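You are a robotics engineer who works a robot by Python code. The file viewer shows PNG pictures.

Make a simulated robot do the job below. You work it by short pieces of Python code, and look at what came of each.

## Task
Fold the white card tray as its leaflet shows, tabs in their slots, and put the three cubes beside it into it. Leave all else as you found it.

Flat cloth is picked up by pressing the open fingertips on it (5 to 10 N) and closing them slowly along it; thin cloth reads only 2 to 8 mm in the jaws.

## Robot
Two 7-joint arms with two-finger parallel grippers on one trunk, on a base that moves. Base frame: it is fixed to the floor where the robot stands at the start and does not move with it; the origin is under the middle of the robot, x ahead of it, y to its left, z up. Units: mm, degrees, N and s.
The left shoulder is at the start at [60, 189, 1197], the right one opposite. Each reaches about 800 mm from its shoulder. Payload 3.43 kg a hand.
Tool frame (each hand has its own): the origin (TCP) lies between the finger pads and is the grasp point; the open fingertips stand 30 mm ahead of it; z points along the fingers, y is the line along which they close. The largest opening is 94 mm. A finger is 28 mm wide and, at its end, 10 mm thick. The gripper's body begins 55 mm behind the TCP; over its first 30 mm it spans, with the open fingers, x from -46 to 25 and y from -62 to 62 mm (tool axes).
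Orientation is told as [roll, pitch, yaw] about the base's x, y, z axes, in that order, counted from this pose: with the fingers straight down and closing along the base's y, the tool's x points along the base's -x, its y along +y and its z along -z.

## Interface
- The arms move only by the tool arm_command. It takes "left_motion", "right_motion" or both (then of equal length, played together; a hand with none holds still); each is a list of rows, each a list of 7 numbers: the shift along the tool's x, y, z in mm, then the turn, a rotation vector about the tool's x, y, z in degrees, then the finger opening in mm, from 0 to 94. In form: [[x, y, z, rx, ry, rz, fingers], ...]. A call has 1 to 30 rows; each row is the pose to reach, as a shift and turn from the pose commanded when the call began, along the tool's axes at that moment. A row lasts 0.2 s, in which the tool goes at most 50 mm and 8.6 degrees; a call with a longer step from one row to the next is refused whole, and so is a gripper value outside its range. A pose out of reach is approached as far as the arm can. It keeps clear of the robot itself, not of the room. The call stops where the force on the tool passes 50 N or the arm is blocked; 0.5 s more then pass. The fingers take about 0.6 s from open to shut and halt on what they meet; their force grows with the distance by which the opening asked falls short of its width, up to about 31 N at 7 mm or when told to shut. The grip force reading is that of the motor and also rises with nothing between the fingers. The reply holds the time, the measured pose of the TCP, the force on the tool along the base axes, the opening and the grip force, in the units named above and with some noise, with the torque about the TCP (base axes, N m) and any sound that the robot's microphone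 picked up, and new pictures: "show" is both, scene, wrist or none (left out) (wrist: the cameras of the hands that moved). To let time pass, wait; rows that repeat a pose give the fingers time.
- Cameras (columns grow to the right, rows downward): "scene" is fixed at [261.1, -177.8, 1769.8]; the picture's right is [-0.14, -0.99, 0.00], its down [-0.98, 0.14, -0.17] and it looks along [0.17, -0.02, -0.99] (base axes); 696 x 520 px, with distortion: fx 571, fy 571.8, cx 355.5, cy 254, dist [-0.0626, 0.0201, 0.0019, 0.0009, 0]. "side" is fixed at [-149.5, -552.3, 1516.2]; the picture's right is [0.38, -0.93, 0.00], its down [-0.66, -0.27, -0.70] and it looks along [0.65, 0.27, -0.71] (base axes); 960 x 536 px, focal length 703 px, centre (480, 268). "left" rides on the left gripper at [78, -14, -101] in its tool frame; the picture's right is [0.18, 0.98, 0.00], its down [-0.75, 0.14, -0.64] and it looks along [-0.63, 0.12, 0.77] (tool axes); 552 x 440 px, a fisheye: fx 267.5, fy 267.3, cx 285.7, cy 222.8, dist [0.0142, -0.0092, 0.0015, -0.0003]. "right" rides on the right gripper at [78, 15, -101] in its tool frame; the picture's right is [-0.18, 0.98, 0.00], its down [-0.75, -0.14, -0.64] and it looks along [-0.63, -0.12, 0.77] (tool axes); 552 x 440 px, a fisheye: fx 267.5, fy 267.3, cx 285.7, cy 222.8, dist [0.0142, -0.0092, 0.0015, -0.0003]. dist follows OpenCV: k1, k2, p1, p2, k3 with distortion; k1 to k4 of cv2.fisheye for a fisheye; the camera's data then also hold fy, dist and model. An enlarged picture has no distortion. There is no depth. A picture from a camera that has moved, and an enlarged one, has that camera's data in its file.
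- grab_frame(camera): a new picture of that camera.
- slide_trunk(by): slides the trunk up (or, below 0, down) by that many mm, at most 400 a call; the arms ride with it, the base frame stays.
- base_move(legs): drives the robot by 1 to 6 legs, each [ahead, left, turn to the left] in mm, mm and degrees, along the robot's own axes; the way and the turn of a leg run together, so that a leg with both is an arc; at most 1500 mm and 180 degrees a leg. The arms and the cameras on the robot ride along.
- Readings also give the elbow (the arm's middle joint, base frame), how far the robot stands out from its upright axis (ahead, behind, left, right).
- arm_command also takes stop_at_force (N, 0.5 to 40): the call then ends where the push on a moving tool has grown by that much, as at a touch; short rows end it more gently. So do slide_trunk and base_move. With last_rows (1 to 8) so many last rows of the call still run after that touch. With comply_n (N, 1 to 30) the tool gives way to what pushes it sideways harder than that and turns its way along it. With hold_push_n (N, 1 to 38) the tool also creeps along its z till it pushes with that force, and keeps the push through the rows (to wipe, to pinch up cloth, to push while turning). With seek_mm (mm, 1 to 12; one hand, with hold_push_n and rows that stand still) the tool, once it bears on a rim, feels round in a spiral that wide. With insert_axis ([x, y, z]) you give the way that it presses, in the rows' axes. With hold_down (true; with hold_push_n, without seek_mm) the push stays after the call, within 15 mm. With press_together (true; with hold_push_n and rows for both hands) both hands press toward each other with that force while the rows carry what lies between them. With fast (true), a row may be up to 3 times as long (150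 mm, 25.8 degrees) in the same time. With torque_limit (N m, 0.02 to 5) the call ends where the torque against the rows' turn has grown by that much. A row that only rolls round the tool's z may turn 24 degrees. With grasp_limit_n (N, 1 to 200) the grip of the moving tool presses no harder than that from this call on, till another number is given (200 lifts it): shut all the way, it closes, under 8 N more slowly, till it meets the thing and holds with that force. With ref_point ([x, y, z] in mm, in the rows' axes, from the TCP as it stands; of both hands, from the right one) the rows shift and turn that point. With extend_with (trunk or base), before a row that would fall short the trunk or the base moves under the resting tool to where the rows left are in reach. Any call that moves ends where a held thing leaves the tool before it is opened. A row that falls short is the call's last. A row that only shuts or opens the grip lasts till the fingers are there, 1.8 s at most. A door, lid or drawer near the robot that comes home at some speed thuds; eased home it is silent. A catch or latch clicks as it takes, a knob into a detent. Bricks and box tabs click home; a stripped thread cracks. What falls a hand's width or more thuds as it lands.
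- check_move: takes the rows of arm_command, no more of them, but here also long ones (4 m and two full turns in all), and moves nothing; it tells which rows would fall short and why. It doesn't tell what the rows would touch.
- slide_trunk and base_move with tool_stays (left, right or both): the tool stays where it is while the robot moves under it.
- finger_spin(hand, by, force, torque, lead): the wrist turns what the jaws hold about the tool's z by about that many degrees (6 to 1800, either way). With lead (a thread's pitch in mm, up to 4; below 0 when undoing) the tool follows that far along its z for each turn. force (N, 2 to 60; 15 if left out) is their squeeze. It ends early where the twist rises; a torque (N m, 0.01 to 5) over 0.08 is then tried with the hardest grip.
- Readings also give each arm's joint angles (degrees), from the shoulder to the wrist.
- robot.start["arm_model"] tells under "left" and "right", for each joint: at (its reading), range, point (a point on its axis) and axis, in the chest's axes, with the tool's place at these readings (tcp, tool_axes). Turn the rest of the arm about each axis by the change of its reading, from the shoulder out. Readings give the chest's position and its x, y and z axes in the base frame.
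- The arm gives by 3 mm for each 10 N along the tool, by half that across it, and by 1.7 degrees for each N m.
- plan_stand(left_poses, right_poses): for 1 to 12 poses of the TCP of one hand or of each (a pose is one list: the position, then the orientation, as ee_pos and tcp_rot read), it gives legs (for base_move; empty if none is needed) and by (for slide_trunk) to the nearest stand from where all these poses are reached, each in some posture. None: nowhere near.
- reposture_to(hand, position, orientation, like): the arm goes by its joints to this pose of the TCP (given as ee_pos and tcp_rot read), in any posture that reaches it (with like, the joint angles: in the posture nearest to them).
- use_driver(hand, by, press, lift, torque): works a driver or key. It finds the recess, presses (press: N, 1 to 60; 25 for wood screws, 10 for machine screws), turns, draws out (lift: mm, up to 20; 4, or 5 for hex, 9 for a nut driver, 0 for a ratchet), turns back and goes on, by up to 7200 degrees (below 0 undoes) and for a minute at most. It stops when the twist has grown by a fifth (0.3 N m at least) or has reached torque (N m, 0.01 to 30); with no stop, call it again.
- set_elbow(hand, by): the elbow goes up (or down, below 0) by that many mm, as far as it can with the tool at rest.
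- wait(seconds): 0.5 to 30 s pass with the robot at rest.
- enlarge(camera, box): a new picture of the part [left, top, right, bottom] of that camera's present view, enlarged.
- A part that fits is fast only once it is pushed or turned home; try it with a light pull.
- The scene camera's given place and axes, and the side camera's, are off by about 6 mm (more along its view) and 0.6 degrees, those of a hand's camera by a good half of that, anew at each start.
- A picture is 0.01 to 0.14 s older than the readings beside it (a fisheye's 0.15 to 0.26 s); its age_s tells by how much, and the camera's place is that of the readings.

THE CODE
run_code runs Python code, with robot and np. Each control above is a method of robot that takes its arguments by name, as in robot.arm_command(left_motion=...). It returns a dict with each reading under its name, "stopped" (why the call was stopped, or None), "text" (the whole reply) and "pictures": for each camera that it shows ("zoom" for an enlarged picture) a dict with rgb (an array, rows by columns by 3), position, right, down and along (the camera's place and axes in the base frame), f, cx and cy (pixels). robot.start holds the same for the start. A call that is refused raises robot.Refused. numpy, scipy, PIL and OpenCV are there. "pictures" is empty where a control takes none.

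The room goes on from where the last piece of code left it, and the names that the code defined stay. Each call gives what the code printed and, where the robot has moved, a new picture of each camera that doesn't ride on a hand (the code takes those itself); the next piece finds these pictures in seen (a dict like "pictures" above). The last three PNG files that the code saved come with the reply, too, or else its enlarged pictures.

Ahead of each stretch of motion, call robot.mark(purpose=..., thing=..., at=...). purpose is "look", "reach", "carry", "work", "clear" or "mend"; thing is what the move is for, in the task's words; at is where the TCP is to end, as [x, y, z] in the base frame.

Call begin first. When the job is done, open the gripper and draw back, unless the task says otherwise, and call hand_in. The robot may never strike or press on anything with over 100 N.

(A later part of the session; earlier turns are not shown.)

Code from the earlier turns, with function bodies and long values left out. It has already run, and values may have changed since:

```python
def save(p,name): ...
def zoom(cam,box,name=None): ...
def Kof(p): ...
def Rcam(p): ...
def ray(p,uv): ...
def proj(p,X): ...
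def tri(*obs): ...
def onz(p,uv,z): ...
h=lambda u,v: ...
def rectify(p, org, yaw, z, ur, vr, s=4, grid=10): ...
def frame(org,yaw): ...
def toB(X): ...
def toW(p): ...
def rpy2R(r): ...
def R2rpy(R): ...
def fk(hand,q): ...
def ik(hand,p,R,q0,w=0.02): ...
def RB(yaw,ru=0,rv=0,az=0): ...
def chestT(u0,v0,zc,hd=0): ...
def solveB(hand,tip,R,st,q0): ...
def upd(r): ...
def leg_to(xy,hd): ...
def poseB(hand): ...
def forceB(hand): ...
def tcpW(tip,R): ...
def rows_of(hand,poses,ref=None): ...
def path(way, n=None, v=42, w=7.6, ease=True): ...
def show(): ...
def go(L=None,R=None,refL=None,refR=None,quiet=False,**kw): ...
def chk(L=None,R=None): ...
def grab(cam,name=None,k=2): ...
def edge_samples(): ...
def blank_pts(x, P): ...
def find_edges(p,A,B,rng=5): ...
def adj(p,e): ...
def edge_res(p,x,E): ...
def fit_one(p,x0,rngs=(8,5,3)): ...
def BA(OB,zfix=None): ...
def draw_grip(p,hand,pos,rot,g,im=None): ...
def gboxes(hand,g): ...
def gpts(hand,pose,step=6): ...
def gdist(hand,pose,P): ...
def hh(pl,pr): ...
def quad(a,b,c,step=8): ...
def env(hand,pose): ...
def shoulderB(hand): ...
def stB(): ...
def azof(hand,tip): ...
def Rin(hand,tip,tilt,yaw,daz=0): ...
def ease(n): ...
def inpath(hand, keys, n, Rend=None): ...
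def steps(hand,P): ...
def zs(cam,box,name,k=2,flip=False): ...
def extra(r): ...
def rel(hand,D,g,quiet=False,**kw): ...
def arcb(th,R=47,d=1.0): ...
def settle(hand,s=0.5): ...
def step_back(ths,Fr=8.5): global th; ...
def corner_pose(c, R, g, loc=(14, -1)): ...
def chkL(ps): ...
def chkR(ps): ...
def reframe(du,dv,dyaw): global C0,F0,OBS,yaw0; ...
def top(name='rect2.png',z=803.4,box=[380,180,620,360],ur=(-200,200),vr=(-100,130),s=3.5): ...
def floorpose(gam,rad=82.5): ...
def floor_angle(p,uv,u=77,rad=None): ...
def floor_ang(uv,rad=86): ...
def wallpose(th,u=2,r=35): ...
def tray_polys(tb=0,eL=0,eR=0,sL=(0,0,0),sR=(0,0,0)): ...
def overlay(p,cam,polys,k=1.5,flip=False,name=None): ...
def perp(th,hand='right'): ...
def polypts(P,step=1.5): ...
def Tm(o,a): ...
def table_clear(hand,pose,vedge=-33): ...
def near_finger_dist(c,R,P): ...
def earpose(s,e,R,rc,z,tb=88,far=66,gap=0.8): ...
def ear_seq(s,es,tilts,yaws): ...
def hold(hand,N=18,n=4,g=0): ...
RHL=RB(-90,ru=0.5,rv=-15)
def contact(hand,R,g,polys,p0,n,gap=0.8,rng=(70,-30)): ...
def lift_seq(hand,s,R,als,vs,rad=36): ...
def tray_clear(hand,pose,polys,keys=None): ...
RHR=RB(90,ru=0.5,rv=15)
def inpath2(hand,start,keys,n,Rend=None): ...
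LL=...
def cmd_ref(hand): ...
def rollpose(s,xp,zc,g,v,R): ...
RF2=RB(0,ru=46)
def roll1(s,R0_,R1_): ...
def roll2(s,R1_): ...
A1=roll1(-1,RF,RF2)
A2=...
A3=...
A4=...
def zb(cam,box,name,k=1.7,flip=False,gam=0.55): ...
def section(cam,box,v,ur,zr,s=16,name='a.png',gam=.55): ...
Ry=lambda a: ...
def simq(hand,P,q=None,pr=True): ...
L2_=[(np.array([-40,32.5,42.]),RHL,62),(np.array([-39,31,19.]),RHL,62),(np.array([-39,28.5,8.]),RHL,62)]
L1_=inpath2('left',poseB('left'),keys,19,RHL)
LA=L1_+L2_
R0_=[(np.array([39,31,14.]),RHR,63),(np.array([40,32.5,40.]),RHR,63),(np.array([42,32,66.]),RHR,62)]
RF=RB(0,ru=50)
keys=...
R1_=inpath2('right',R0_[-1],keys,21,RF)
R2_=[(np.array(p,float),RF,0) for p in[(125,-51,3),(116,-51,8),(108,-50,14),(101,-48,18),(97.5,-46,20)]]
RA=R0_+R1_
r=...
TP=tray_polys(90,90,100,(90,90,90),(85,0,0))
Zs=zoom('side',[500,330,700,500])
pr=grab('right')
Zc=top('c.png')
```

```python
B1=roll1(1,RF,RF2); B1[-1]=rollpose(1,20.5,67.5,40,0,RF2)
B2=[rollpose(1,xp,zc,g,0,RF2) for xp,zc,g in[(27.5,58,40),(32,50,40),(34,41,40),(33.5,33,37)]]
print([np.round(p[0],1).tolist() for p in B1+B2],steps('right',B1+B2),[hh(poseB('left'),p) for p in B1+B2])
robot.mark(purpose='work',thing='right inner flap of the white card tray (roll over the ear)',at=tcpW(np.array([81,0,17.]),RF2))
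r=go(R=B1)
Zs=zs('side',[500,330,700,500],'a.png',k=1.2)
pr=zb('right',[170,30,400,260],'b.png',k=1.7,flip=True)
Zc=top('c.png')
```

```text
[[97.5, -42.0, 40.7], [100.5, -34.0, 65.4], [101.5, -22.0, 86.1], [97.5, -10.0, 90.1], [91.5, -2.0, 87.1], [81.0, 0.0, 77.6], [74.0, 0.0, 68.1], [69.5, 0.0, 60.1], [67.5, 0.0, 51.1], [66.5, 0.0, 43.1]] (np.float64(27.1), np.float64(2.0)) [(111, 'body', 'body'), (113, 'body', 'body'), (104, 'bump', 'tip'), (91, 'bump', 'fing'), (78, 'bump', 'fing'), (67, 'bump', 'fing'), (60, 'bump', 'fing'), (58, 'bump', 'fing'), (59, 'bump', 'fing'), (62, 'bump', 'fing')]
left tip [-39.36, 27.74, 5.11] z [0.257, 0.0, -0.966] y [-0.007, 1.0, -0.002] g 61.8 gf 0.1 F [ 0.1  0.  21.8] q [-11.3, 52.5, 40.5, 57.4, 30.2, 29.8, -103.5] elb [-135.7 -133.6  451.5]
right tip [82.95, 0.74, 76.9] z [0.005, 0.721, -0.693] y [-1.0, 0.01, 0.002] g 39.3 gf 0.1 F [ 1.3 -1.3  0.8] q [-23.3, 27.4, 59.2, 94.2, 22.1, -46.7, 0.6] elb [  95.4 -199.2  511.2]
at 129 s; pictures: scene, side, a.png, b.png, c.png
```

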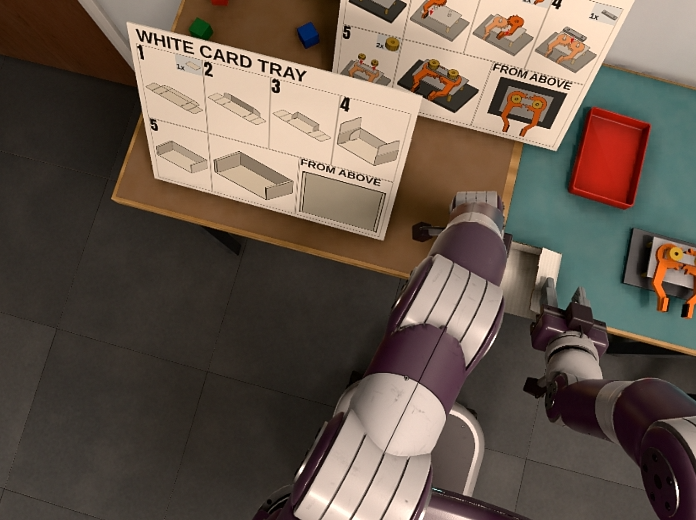

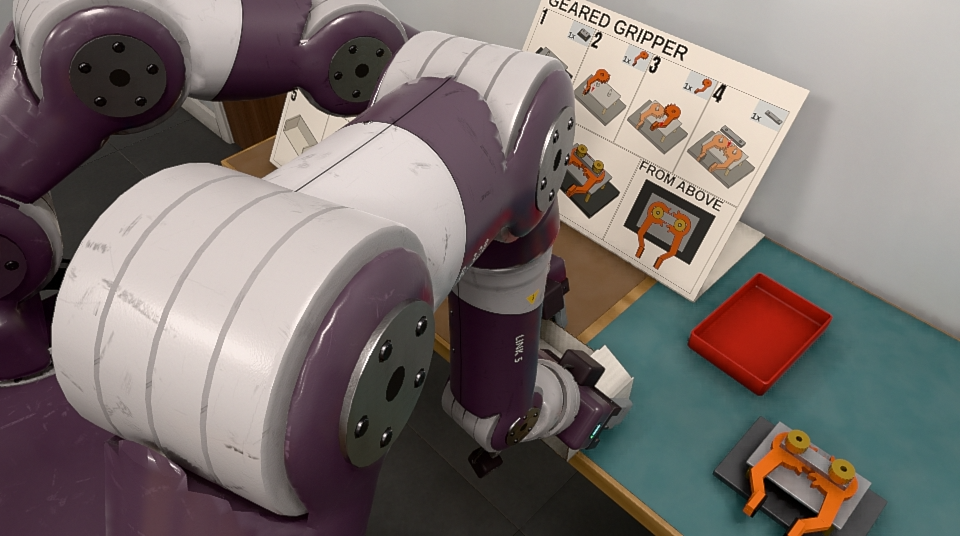

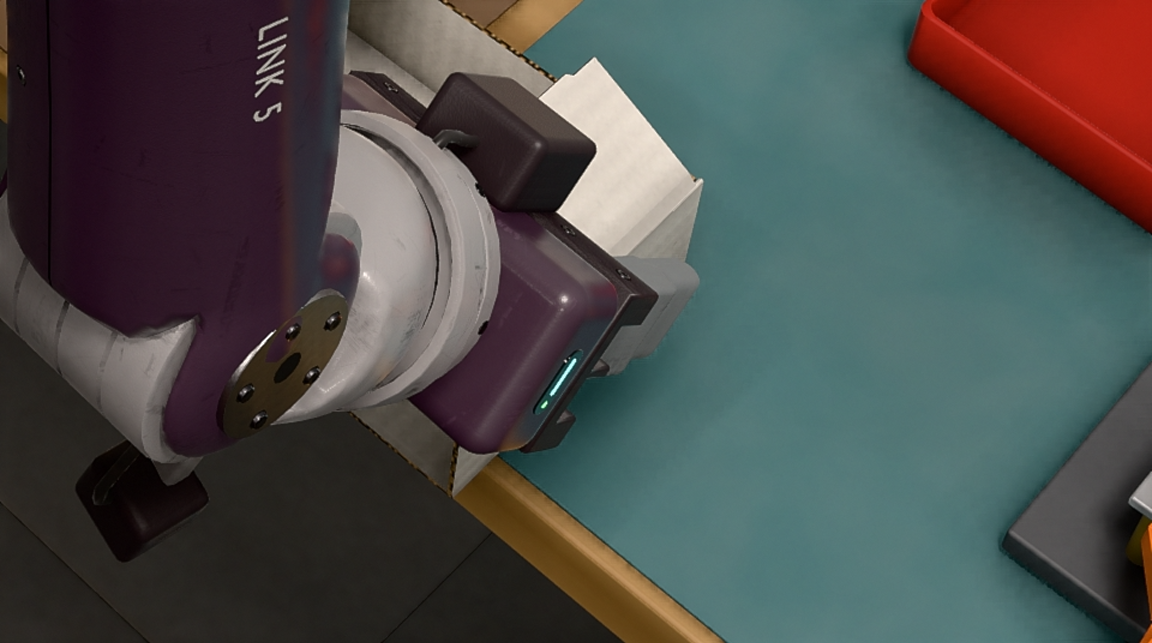

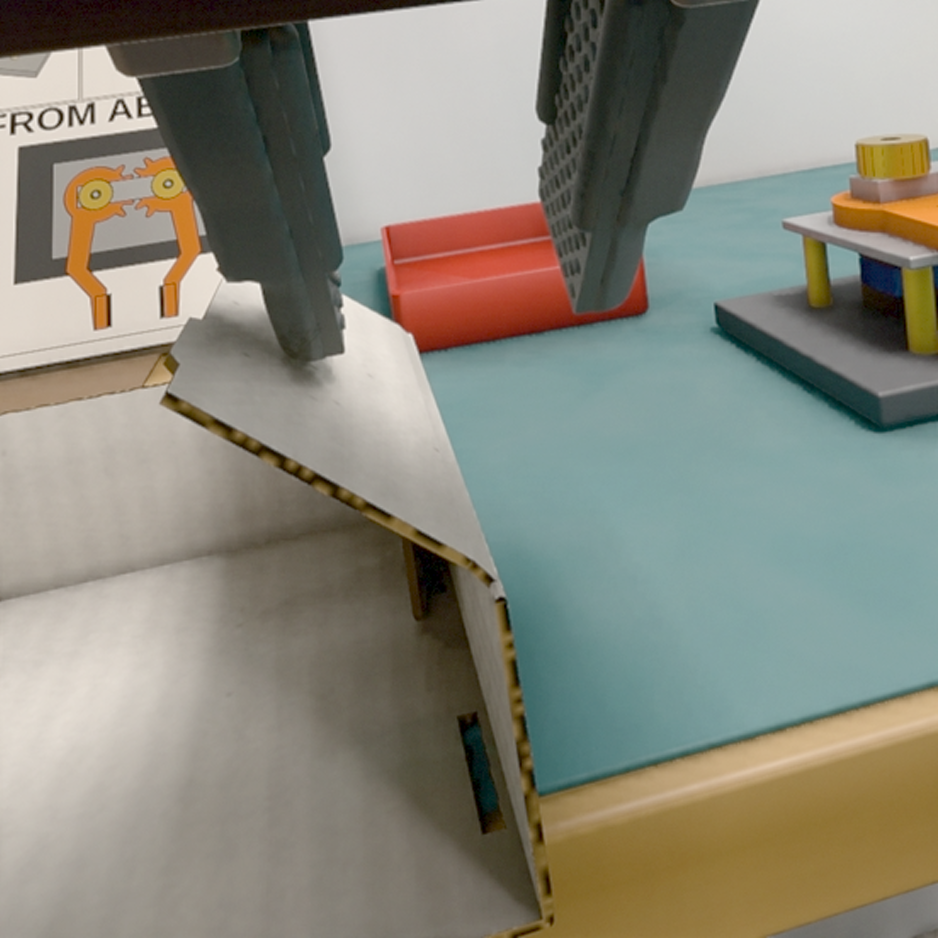

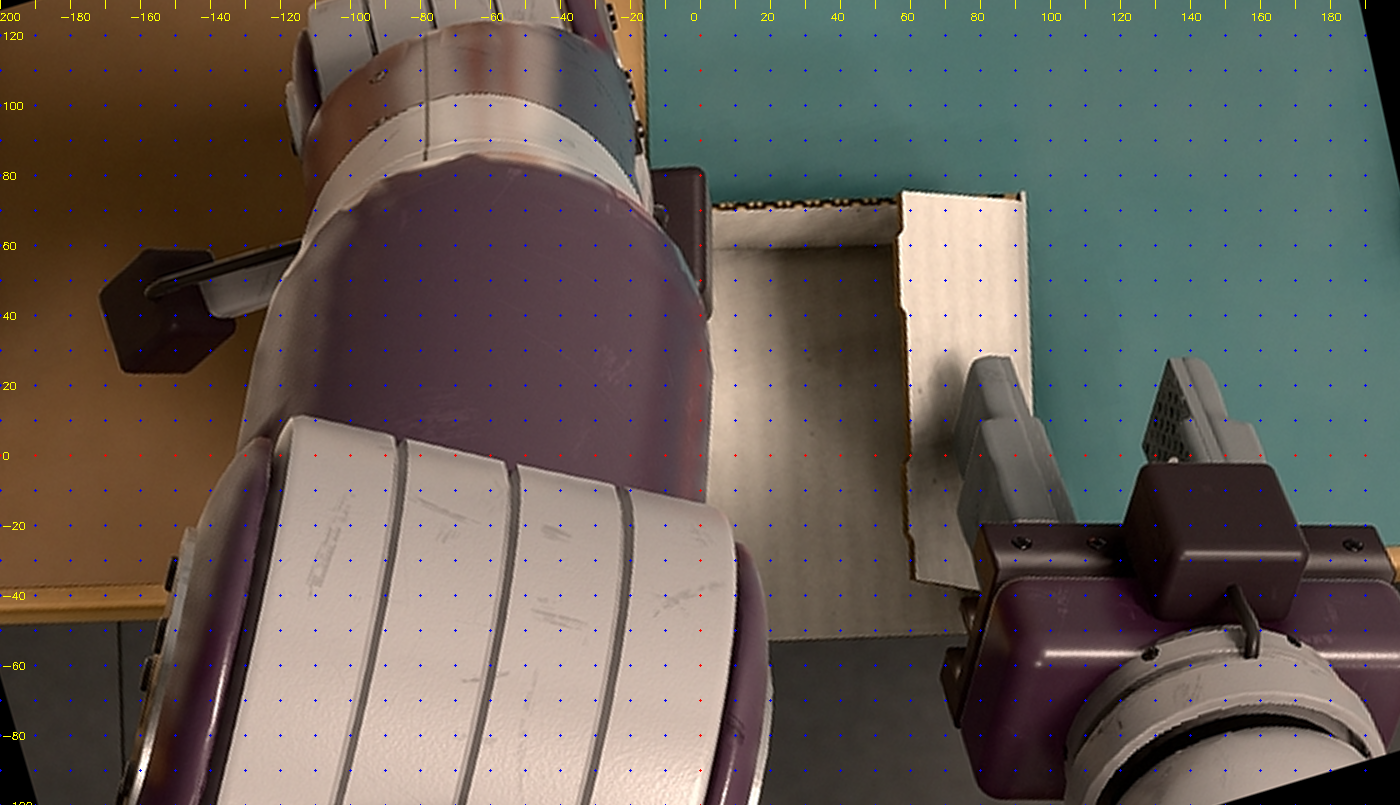

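```python
reframe(-1.0,2.3,1.8)
TP=tray_polys(90,90,100,(90,90,90),(91.5,26,26))
Zs=zoom('side',[500,330,700,500]); overlay(Zs,'side',TP,k=1.3,name='a.png')
pS=section('right',[215,30,330,150],-56.3,(55,95),(-6,58),name='b.png')
Zc=top('c.png',box=[480,220,600,340],ur=(-10,120),vr=(-70,80),s=6)
show()
```

```text
left tip [-37.54, 26.63, 5.11] z [0.257, -0.008, -0.966] y [0.025, 1.0, -0.002] g 61.8 gf 0.1 F [ 0.1  0.  21.8] q [-11.3, 52.5, 40.5, 57.4, 30.2, 29.8, -103.5] elb [-138.9 -131.6  451.5]
right tip [83.86, -4.19, 76.9] z [0.028, 0.72, -0.693] y [-0.999, 0.041, 0.002] g 39.3 gf 0.1 F [ 1.2 -1.3  0.8] q [-23.3, 27.4, 59.2, 94.2, 22.1, -46.7, 0.6] elb [  90.  -204.5  511.2]
at 129 s; pictures: a.png, b.png, c.png
```

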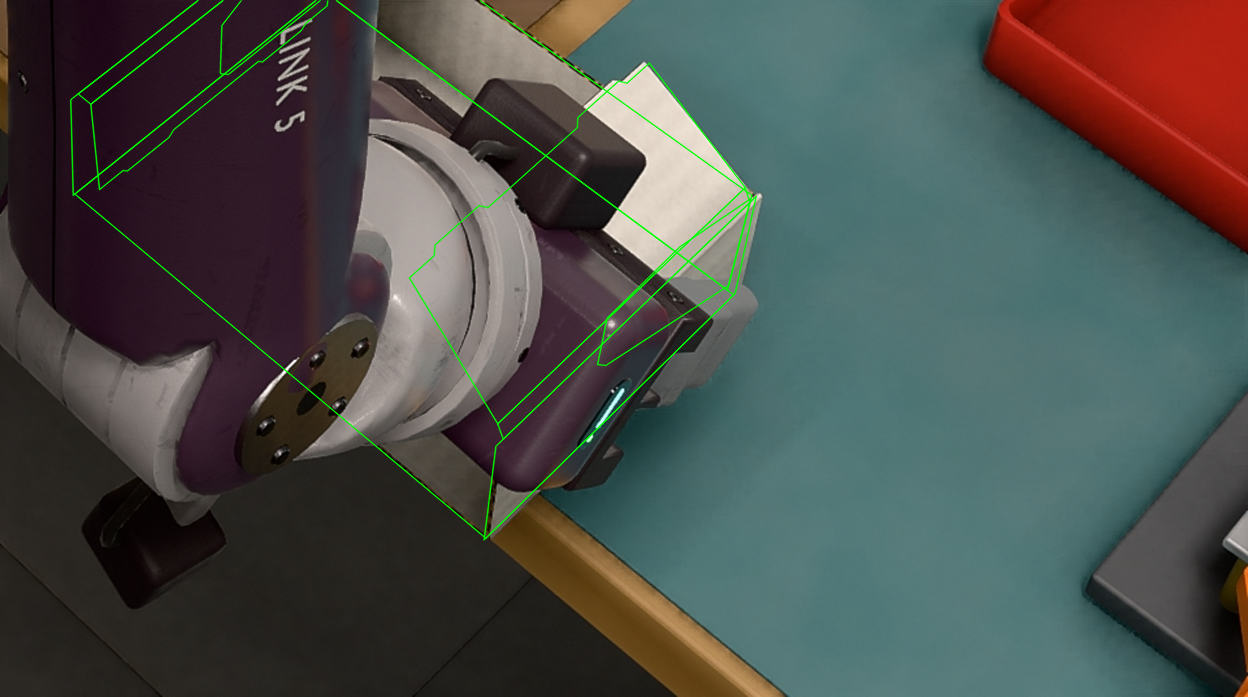

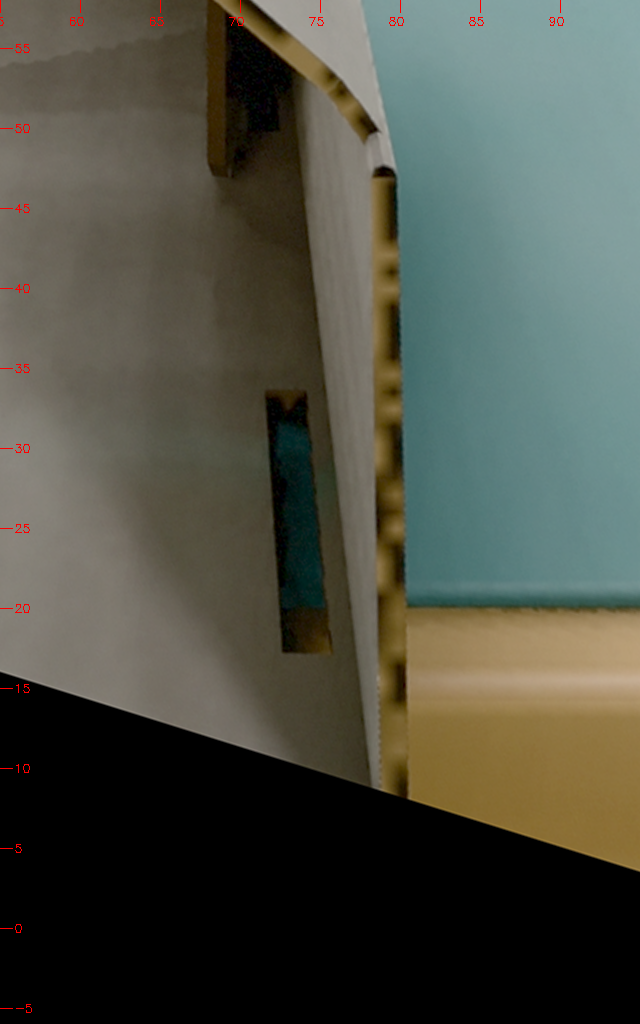

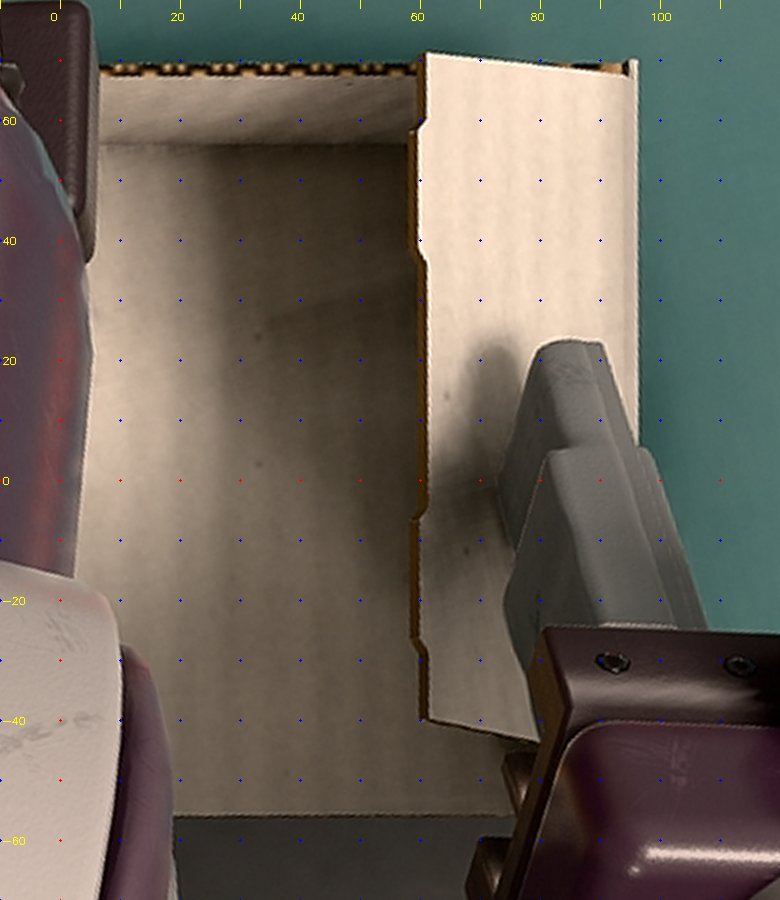

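```python
B2=[rollpose(1,xp,zc,g,-4,RF2) for xp,zc,g in[(26,59,40),(32,50,40),(34,41,40),(33.5,33,37)]]
r=go(R=B2)
pr=zb('right',[170,30,400,260],'a.png',k=1.7,flip=True)
Zc=top('c.png',box=[480,220,600,340],ur=(-10,120),vr=(-70,80),s=6)
```

```text
left tip [-37.64, 26.59, 5.11] z [0.257, -0.008, -0.966] y [0.025, 1.0, -0.002] g 61.8 gf 0.1 F [-0.2  0.9 21.3] q [-11.3, 52.5, 40.5, 57.4, 30.2, 29.9, -103.5] elb [-138.9 -131.6  451.5]
right tip [65.24, -5.05, 44.95] z [0.002, 0.716, -0.698] y [-1.0, 0.001, -0.001] g 36.6 gf 0.6 F [1.  0.5 1.1] q [-25.7, 34.7, 59.6, 88.0, 21.7, -47.8, 1.1] elb [  74.5 -198.4  481.4]
at 131 s; pictures: scene, side, a.png, c.png
```

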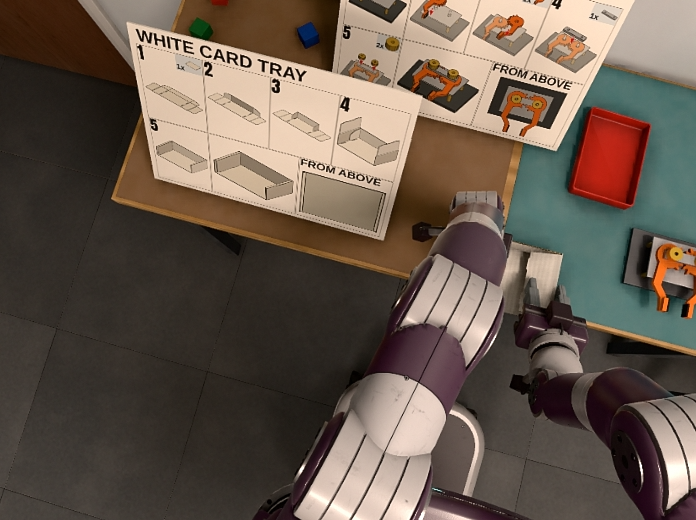

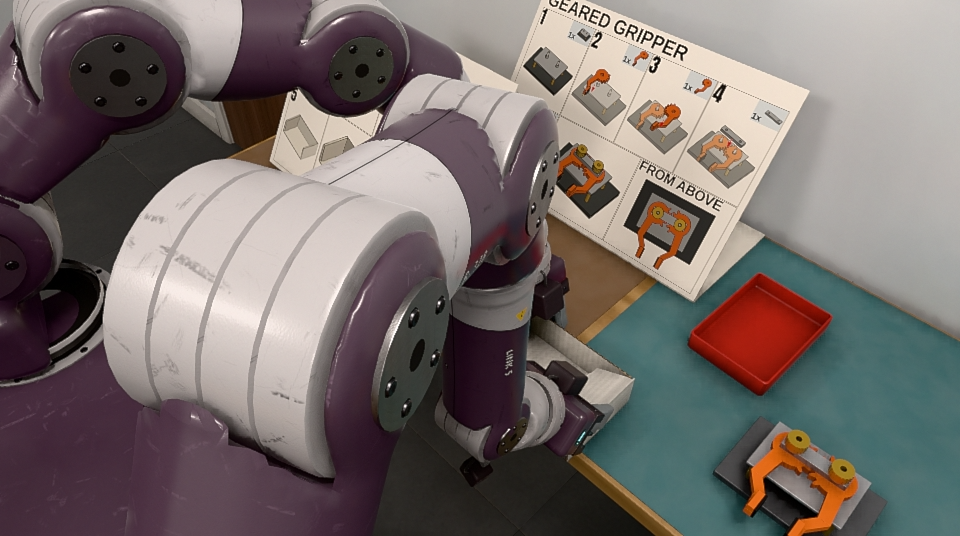

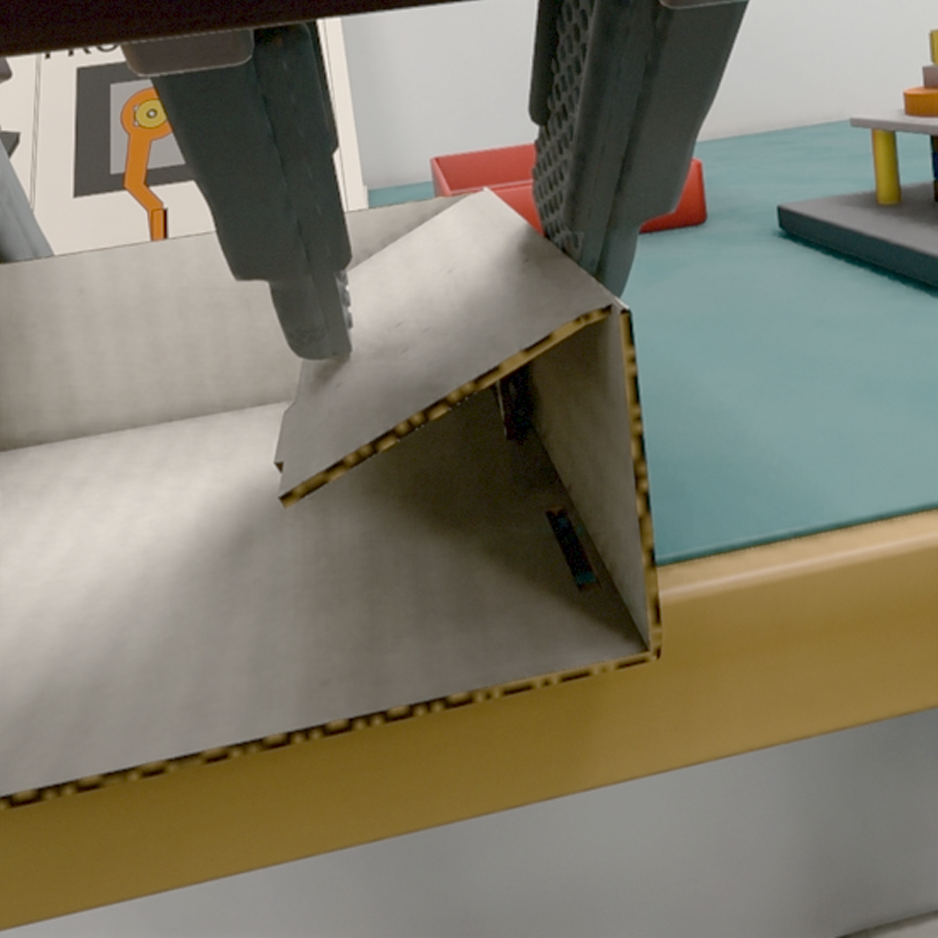

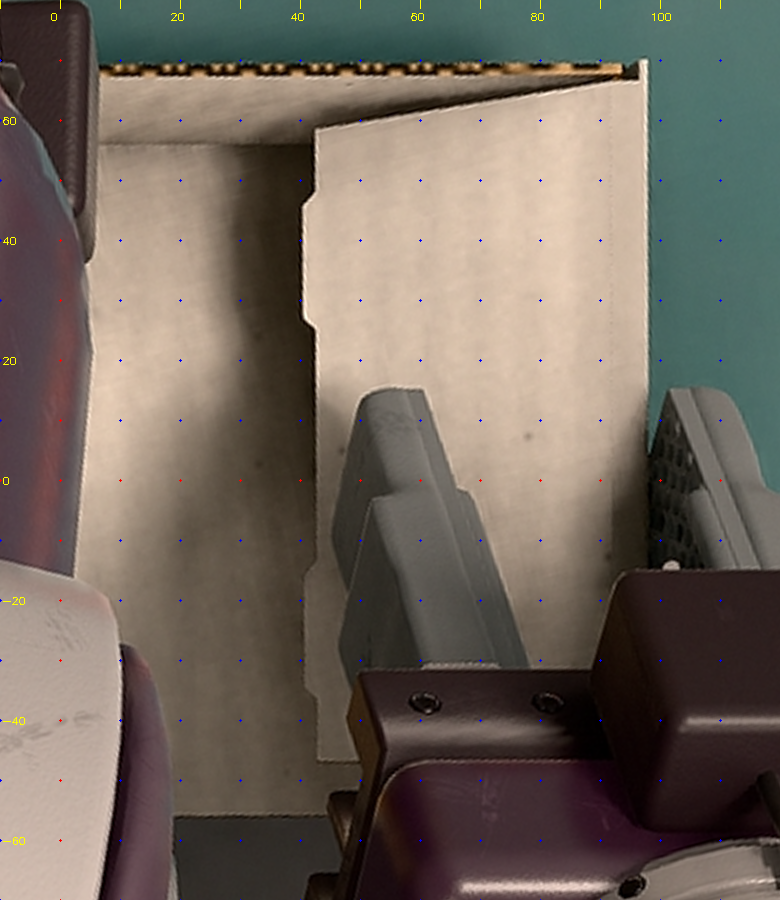

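```python
def tpose(s,zc,phi,g,v,xo=3.6,xp=None):
    R=Ry(-s*phi)@RF2; a=np.radians(phi)
    if xp is None: xp=g/np.cos(a)-(47-zc)*np.tan(a)-xo
    corner=np.array([s*(81.5-xp),0,zc]); tip=corner-s*R[:,1]*g/2-14*R[:,0]; tip[1]=v
    return (tip,R,g),round(xp,1)
B3=[tpose(1,*a,-5) for a in[(27,0,37),(20,1,32.6),(14.5,3,29.3),(11.5,5,26.2),(10,7,23.1),(9,9,20),(8.5,10,16.8)]]
print([(np.round(p[0],1).tolist(),x) for p,x in B3]); B3=[p for p,x in B3]; B3.append(B3[-1])
print([hh(poseB('left'),p)[0] for p in B3],[table_clear('right',p,-46) for p in B3])
r=go(R=B3)
pr=zb('right',[170,30,400,260],'a.png',k=1.7,flip=True)
pS=section('right',[200,80,345,250],-54,(55,95),(-6,58),name='b.png')
```

```text
[([66.6, -5.0, 37.1], np.float64(33.4)), ([69.1, -5.0, 30.4], np.float64(28.5)), ([71.6, -5.0, 25.3], np.float64(24.0)), ([74.1, -5.0, 22.7], np.float64(19.6)), ([76.6, -5.0, 21.4], np.float64(15.1)), ([79.2, -5.0, 20.5], np.float64(10.6)), ([81.4, -5.0, 19.9], np.float64(6.7))]
[62, 61, 60, 60, 60, 60, 61, 61] [27, 20, 14, 11, 9, 7, 7, 7]
t 132.8 stopped: stopped in row 8 (right hand): the force on the tool passed its limit at 51 N (the readings are from after the stop); the commanded pose is now the measured one ['stops so far: 1, the hardest at 51 N', 'stopped in row 8 (right hand): the force on the tool passed its limit at 51 N (the readings are from after the stop); the commanded pose is now the measured one']
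left tip [-37.39, 29.84, 4.2] z [0.255, -0.013, -0.967] y [0.024, 1.0, -0.007] g 62.2 gf 0.2 F [0.8 0.1 3.7] q [-11.2, 52.7, 40.0, 57.1, 29.8, 30.5, -102.9] elb [-137.8 -126.5  448.8]
right tip [75.6, -2.26, 37.58] z [0.105, 0.731, -0.674] y [-0.987, -0.009, -0.163] g 17.2 gf 2.7 F [-0.9 -1.4  8.3] q [-28.5, 38.4, 57.7, 86.6, 32.2, -49.9, -10.8] elb [  59.8 -193.5  470.1]
at 133 s; hardest force stop 51 N; pictures: scene, side, a.png, b.png
```

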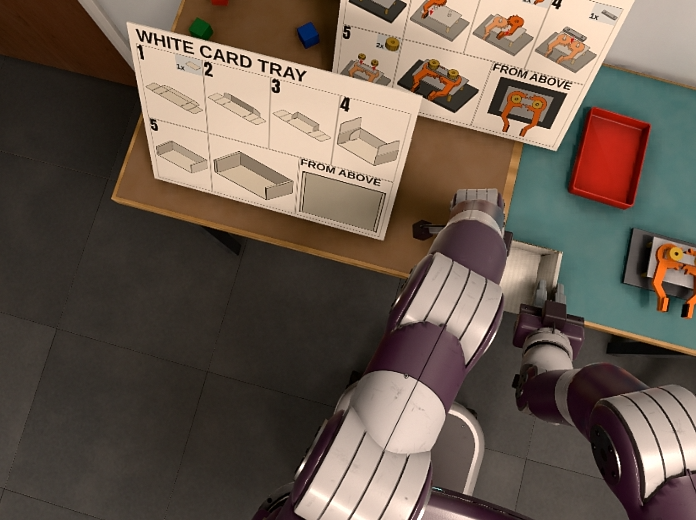

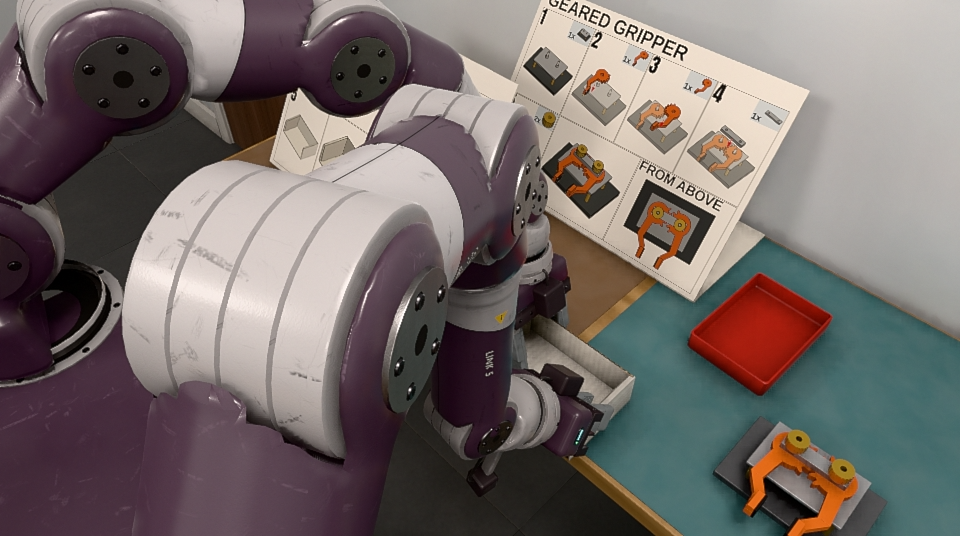

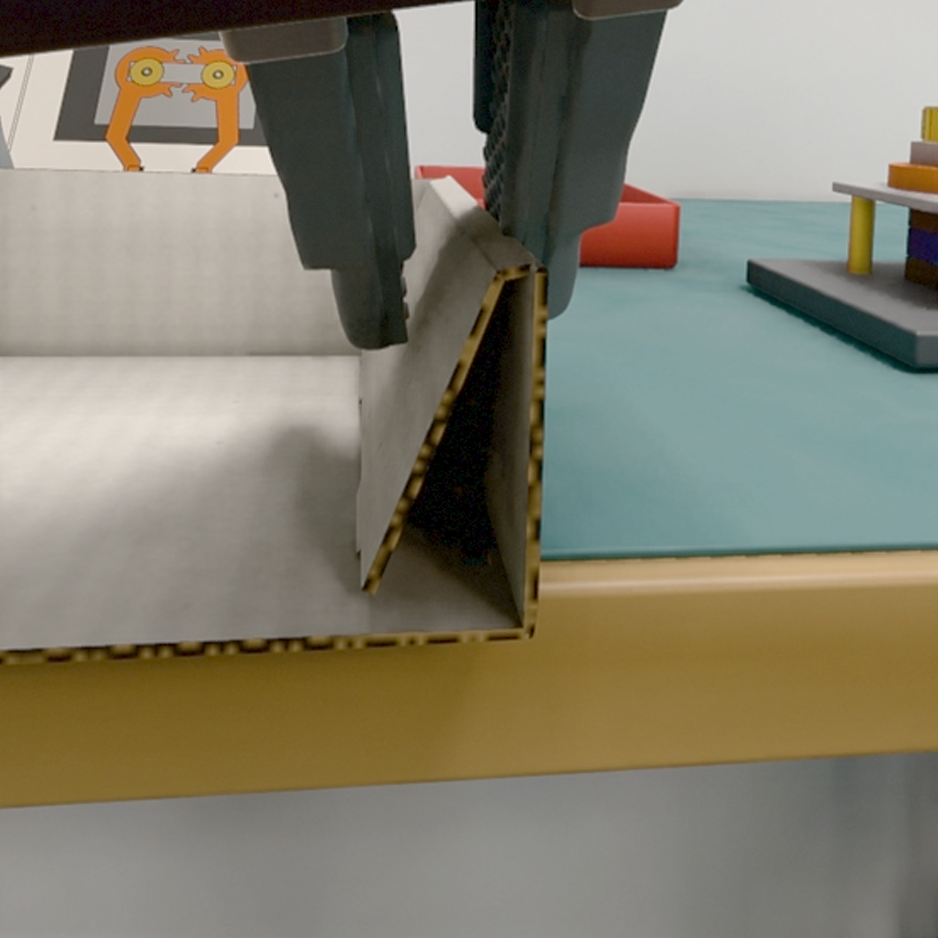

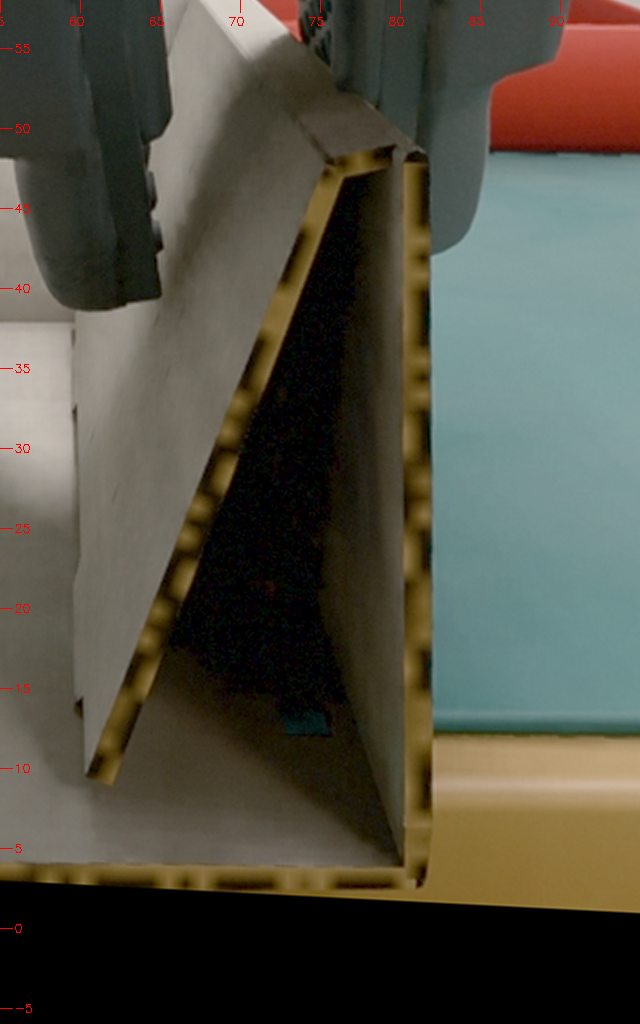

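```python
TP=tray_polys(90,90,95,(90,90,90),(90,102,57))
Zs=zoom('side',[500,300,700,470]); overlay(Zs,'side',TP,k=1.3,name='a.png')
pr=zb('right',[215,160,305,250],'b.png',k=1.7,flip=True)
Zc=top('c.png',box=[480,220,600,340],ur=(-10,120),vr=(-70,80),s=6)
print(r['text'])
```

```text
time_s: 132.8
left_ee_pos: [385.4, -408.5, 835.2]
left_tcp_rot: [-0.4, -14.8, -114.3]
left_wrist_force: [-0.2, -0.8, 3.7]
left_torque: [0.07, 0.12, 0.02]
left_grip_width: 62.2
left_grasp_force: 0.2
left_joint angles: [-11.2, 52.7, 40.0, 57.1, 29.8, 30.5, -102.9]
left_elbow: [277.4, -261.9, 1250.8]
right_ee_pos: [289.4, -495.4, 859.8]
right_tcp_rot: [-13.6, -46.1, -12.6]
right_wrist_force: [-0.9, 1.4, 8.3]
right_torque: [0.02, 0.04, 0.01]
right_grip_width: 17.2
right_grasp_force: 2.7
right_joint angles: [-28.5, 38.4, 57.7, 86.6, 32.2, -49.9, -10.8]
right_elbow: [138.5, -417.6, 1272.1]
right joints allow a turn about the tool's z of: [190.0, -160.0]
trunk travel left (down, up): [-771.0, 219.0]
robot x, y, heading: [-84.3, -233.4, -26.1]
stands out: [551.0, 259.0, 266.0, 278.0]
chest position: [-86.3, -233.5, 1197.3]
chest axes: [[0.8983, -0.4394, -0.0006], [0.4394, 0.8983, 0.0], [0.0006, -0.0003, 1.0]]
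stops so far: 1, the hardest at 51 N
stopped in row 8 (right hand): the force on the tool passed its limit at 51 N (the readings are from after the stop); the commanded pose is now the measured one
at 133 s; pictures: a.png, b.png, c.png
```

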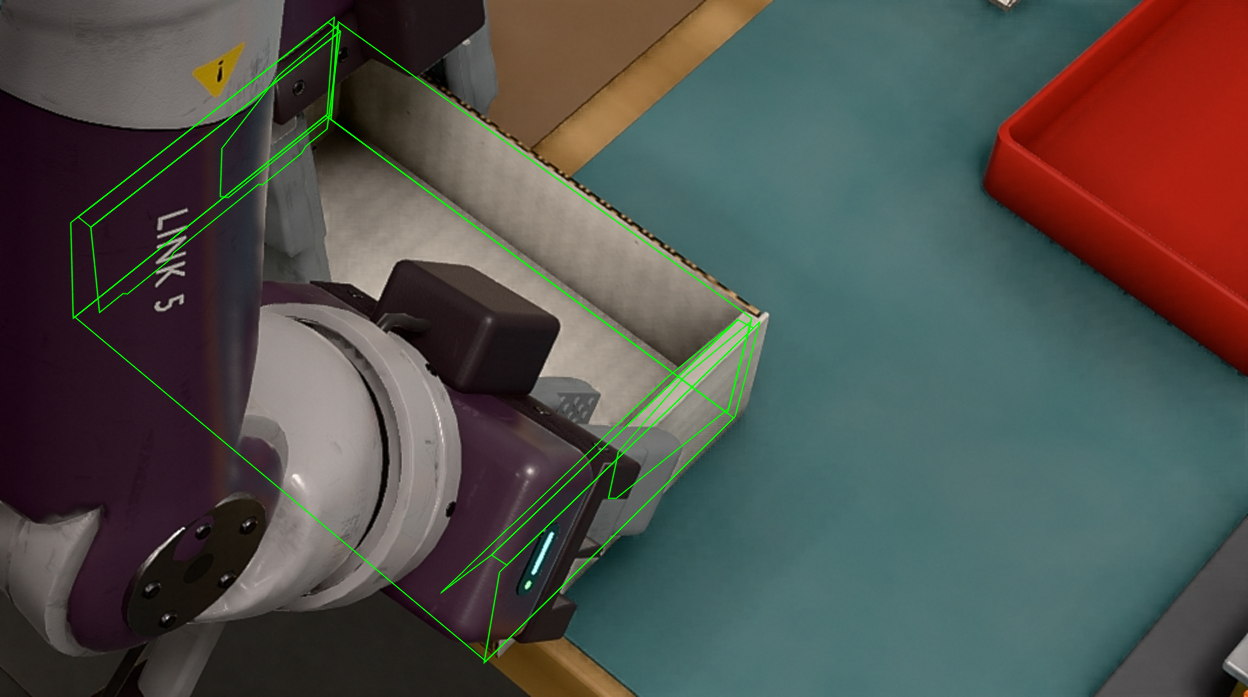

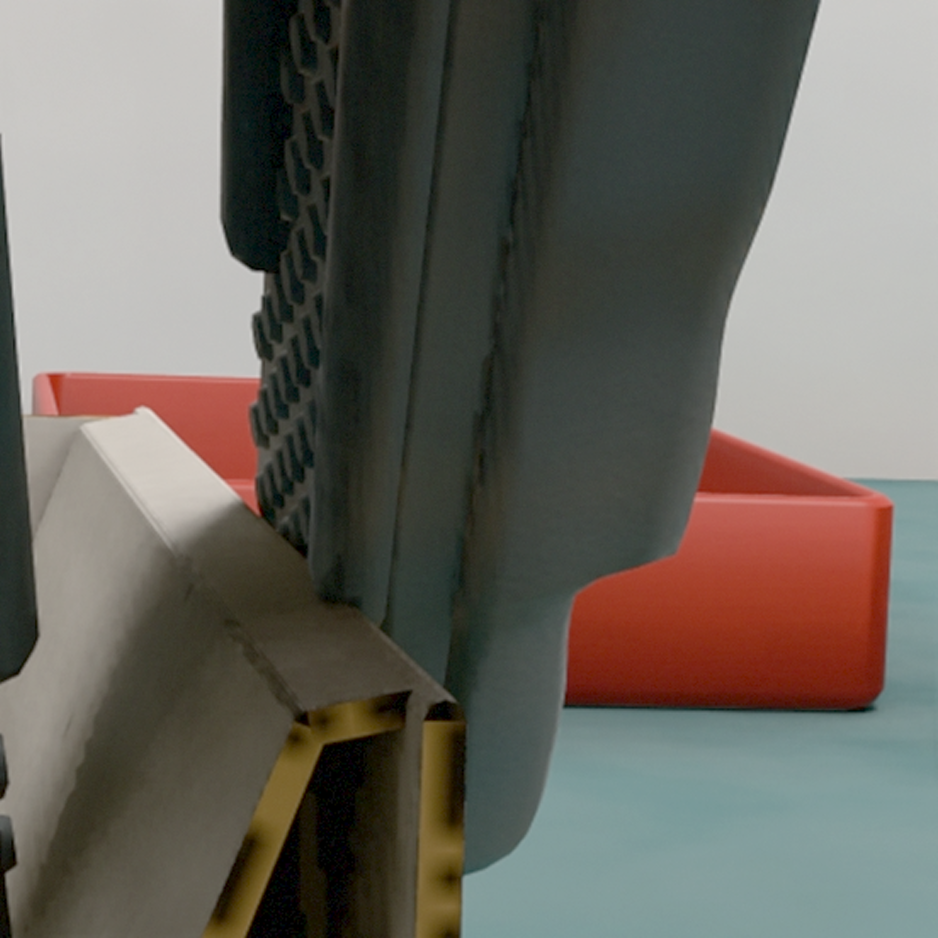

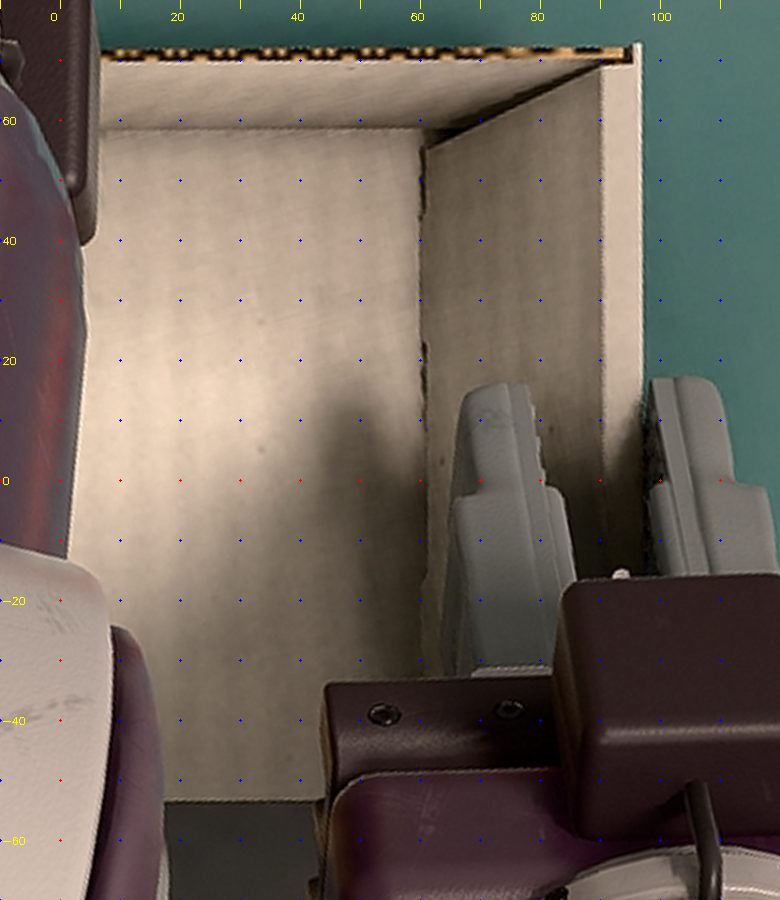

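```python
reframe(0,2.7,0)
robot.mark(purpose='mend',thing='white card tray (hold its floor again, free the finger from the wall top)',at=tcpW(np.array([81,-5,39.]),RF2))
hold('left',22,g=62)
v=poseB('right')[0][1]
B4=[tpose(1,zc,10,g,v,xp=xp)[0] for zc,xp,g in[(27,12.8,22),(27.5,12.8,28),(27.5,12.8,28)]]
r=go(R=B4,refR=cmd_ref('right'))
pr=zb('right',[170,30,400,260],'a.png',k=1.7,flip=True)
pS=section('right',[200,70,345,250],-54,(55,95),(-6,58),name='b.png')
```

```text
134.2 None ['stops so far: 1, the hardest at 51 N']
left tip [-36.79, 27.39, 4.09] z [0.253, -0.021, -0.967] y [0.025, 1.0, -0.015] g 62.5 gf 1.5 F [-2.1 -1.9 20.3] q [-11.2, 54.0, 39.1, 56.3, 28.8, 31.5, -101.9] elb [-139.3 -131.1  446.5]
right tip [76.15, -4.99, 38.18] z [0.107, 0.734, -0.671] y [-0.986, -0.008, -0.166] g 17.5 gf 2.2 F [1.  0.7 7.6] q [-28.4, 38.8, 57.7, 86.2, 32.4, -50.1, -11.0] elb [  57.2 -196.1  469.8]
t 134.9 stopped: None ['stops so far: 1, the hardest at 51 N']
left tip [-36.78, 27.37, 4.0] z [0.255, -0.025, -0.967] y [0.026, 0.999, -0.019] g 62.7 gf 1.8 F [-1.2 -2.3 22. ] q [-11.2, 54.0, 39.0, 56.3, 28.8, 31.6, -101.8] elb [-139.3 -131.1  446.5]
right tip [80.61, -6.68, 40.57] z [0.117, 0.713, -0.691] y [-0.985, -0.005, -0.172] g 28.8 gf 0.6 F [-2.1  0.1 -0.9] q [-27.8, 38.0, 57.0, 87.2, 32.9, -48.3, -12.0] elb [  63.9 -196.9  470.7]
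at 135 s; pictures: scene, side, a.png, b.png
```

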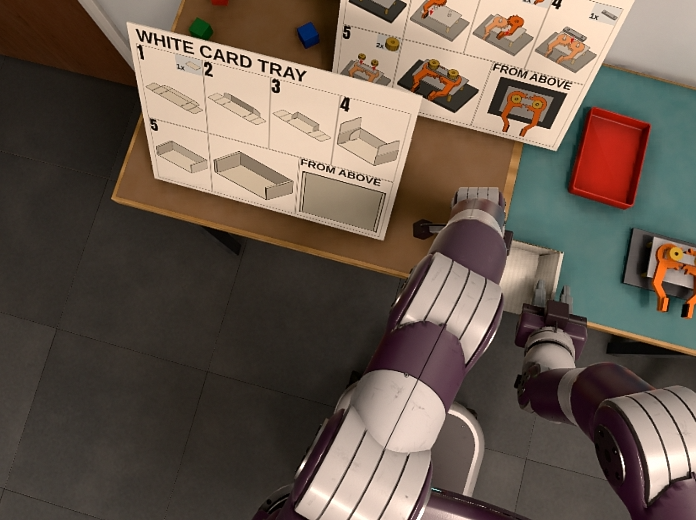

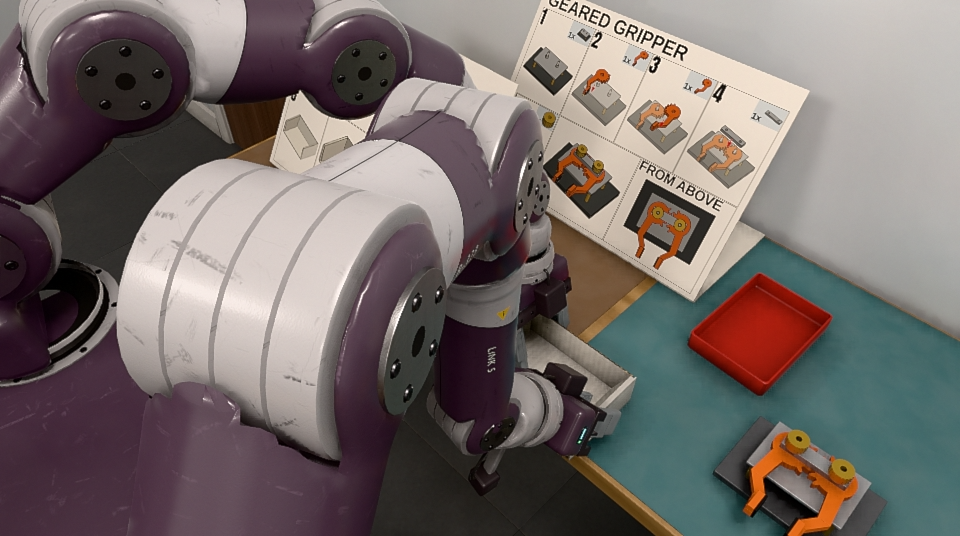

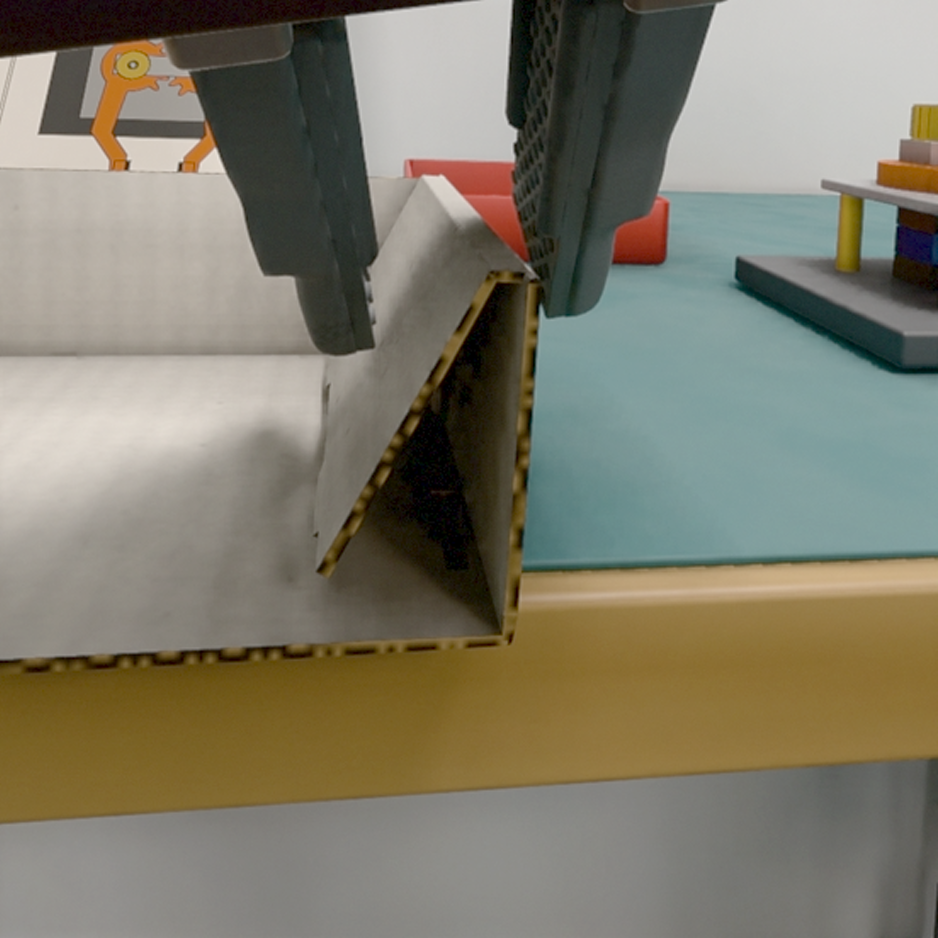

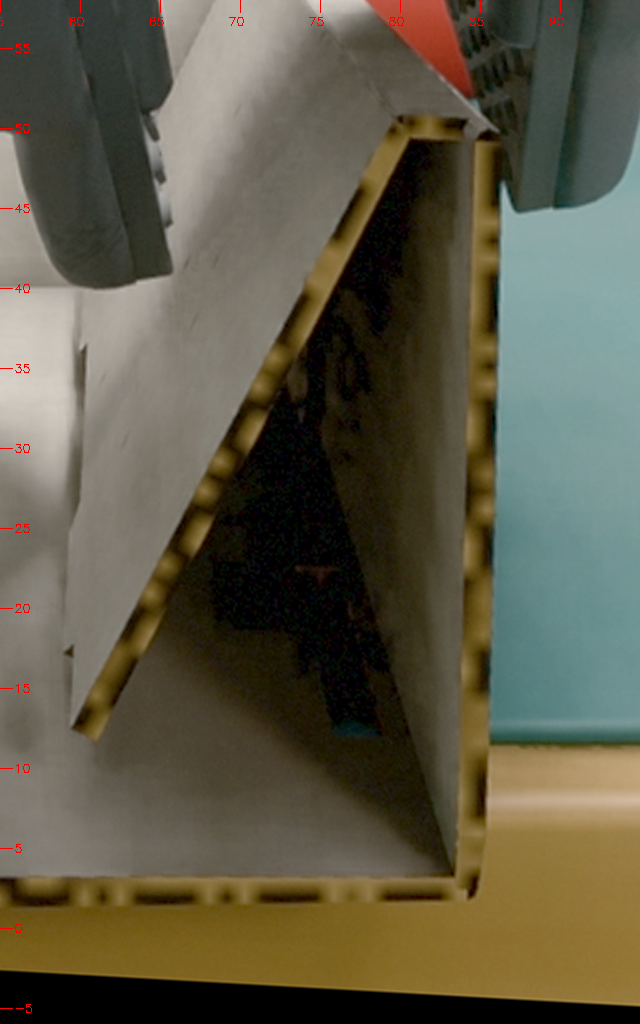

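```python
Zc=top('c.png',box=[480,220,600,340],ur=(-10,120),vr=(-70,80),s=6)
TP=tray_polys(90,90,95,(90,90,90),(88.5,90,64))
pr=grab('right'); overlay(pr,'right',TP,k=2,flip=True,name='b.png')
```

```text
at 135 s; pictures: c.png, b.png
```

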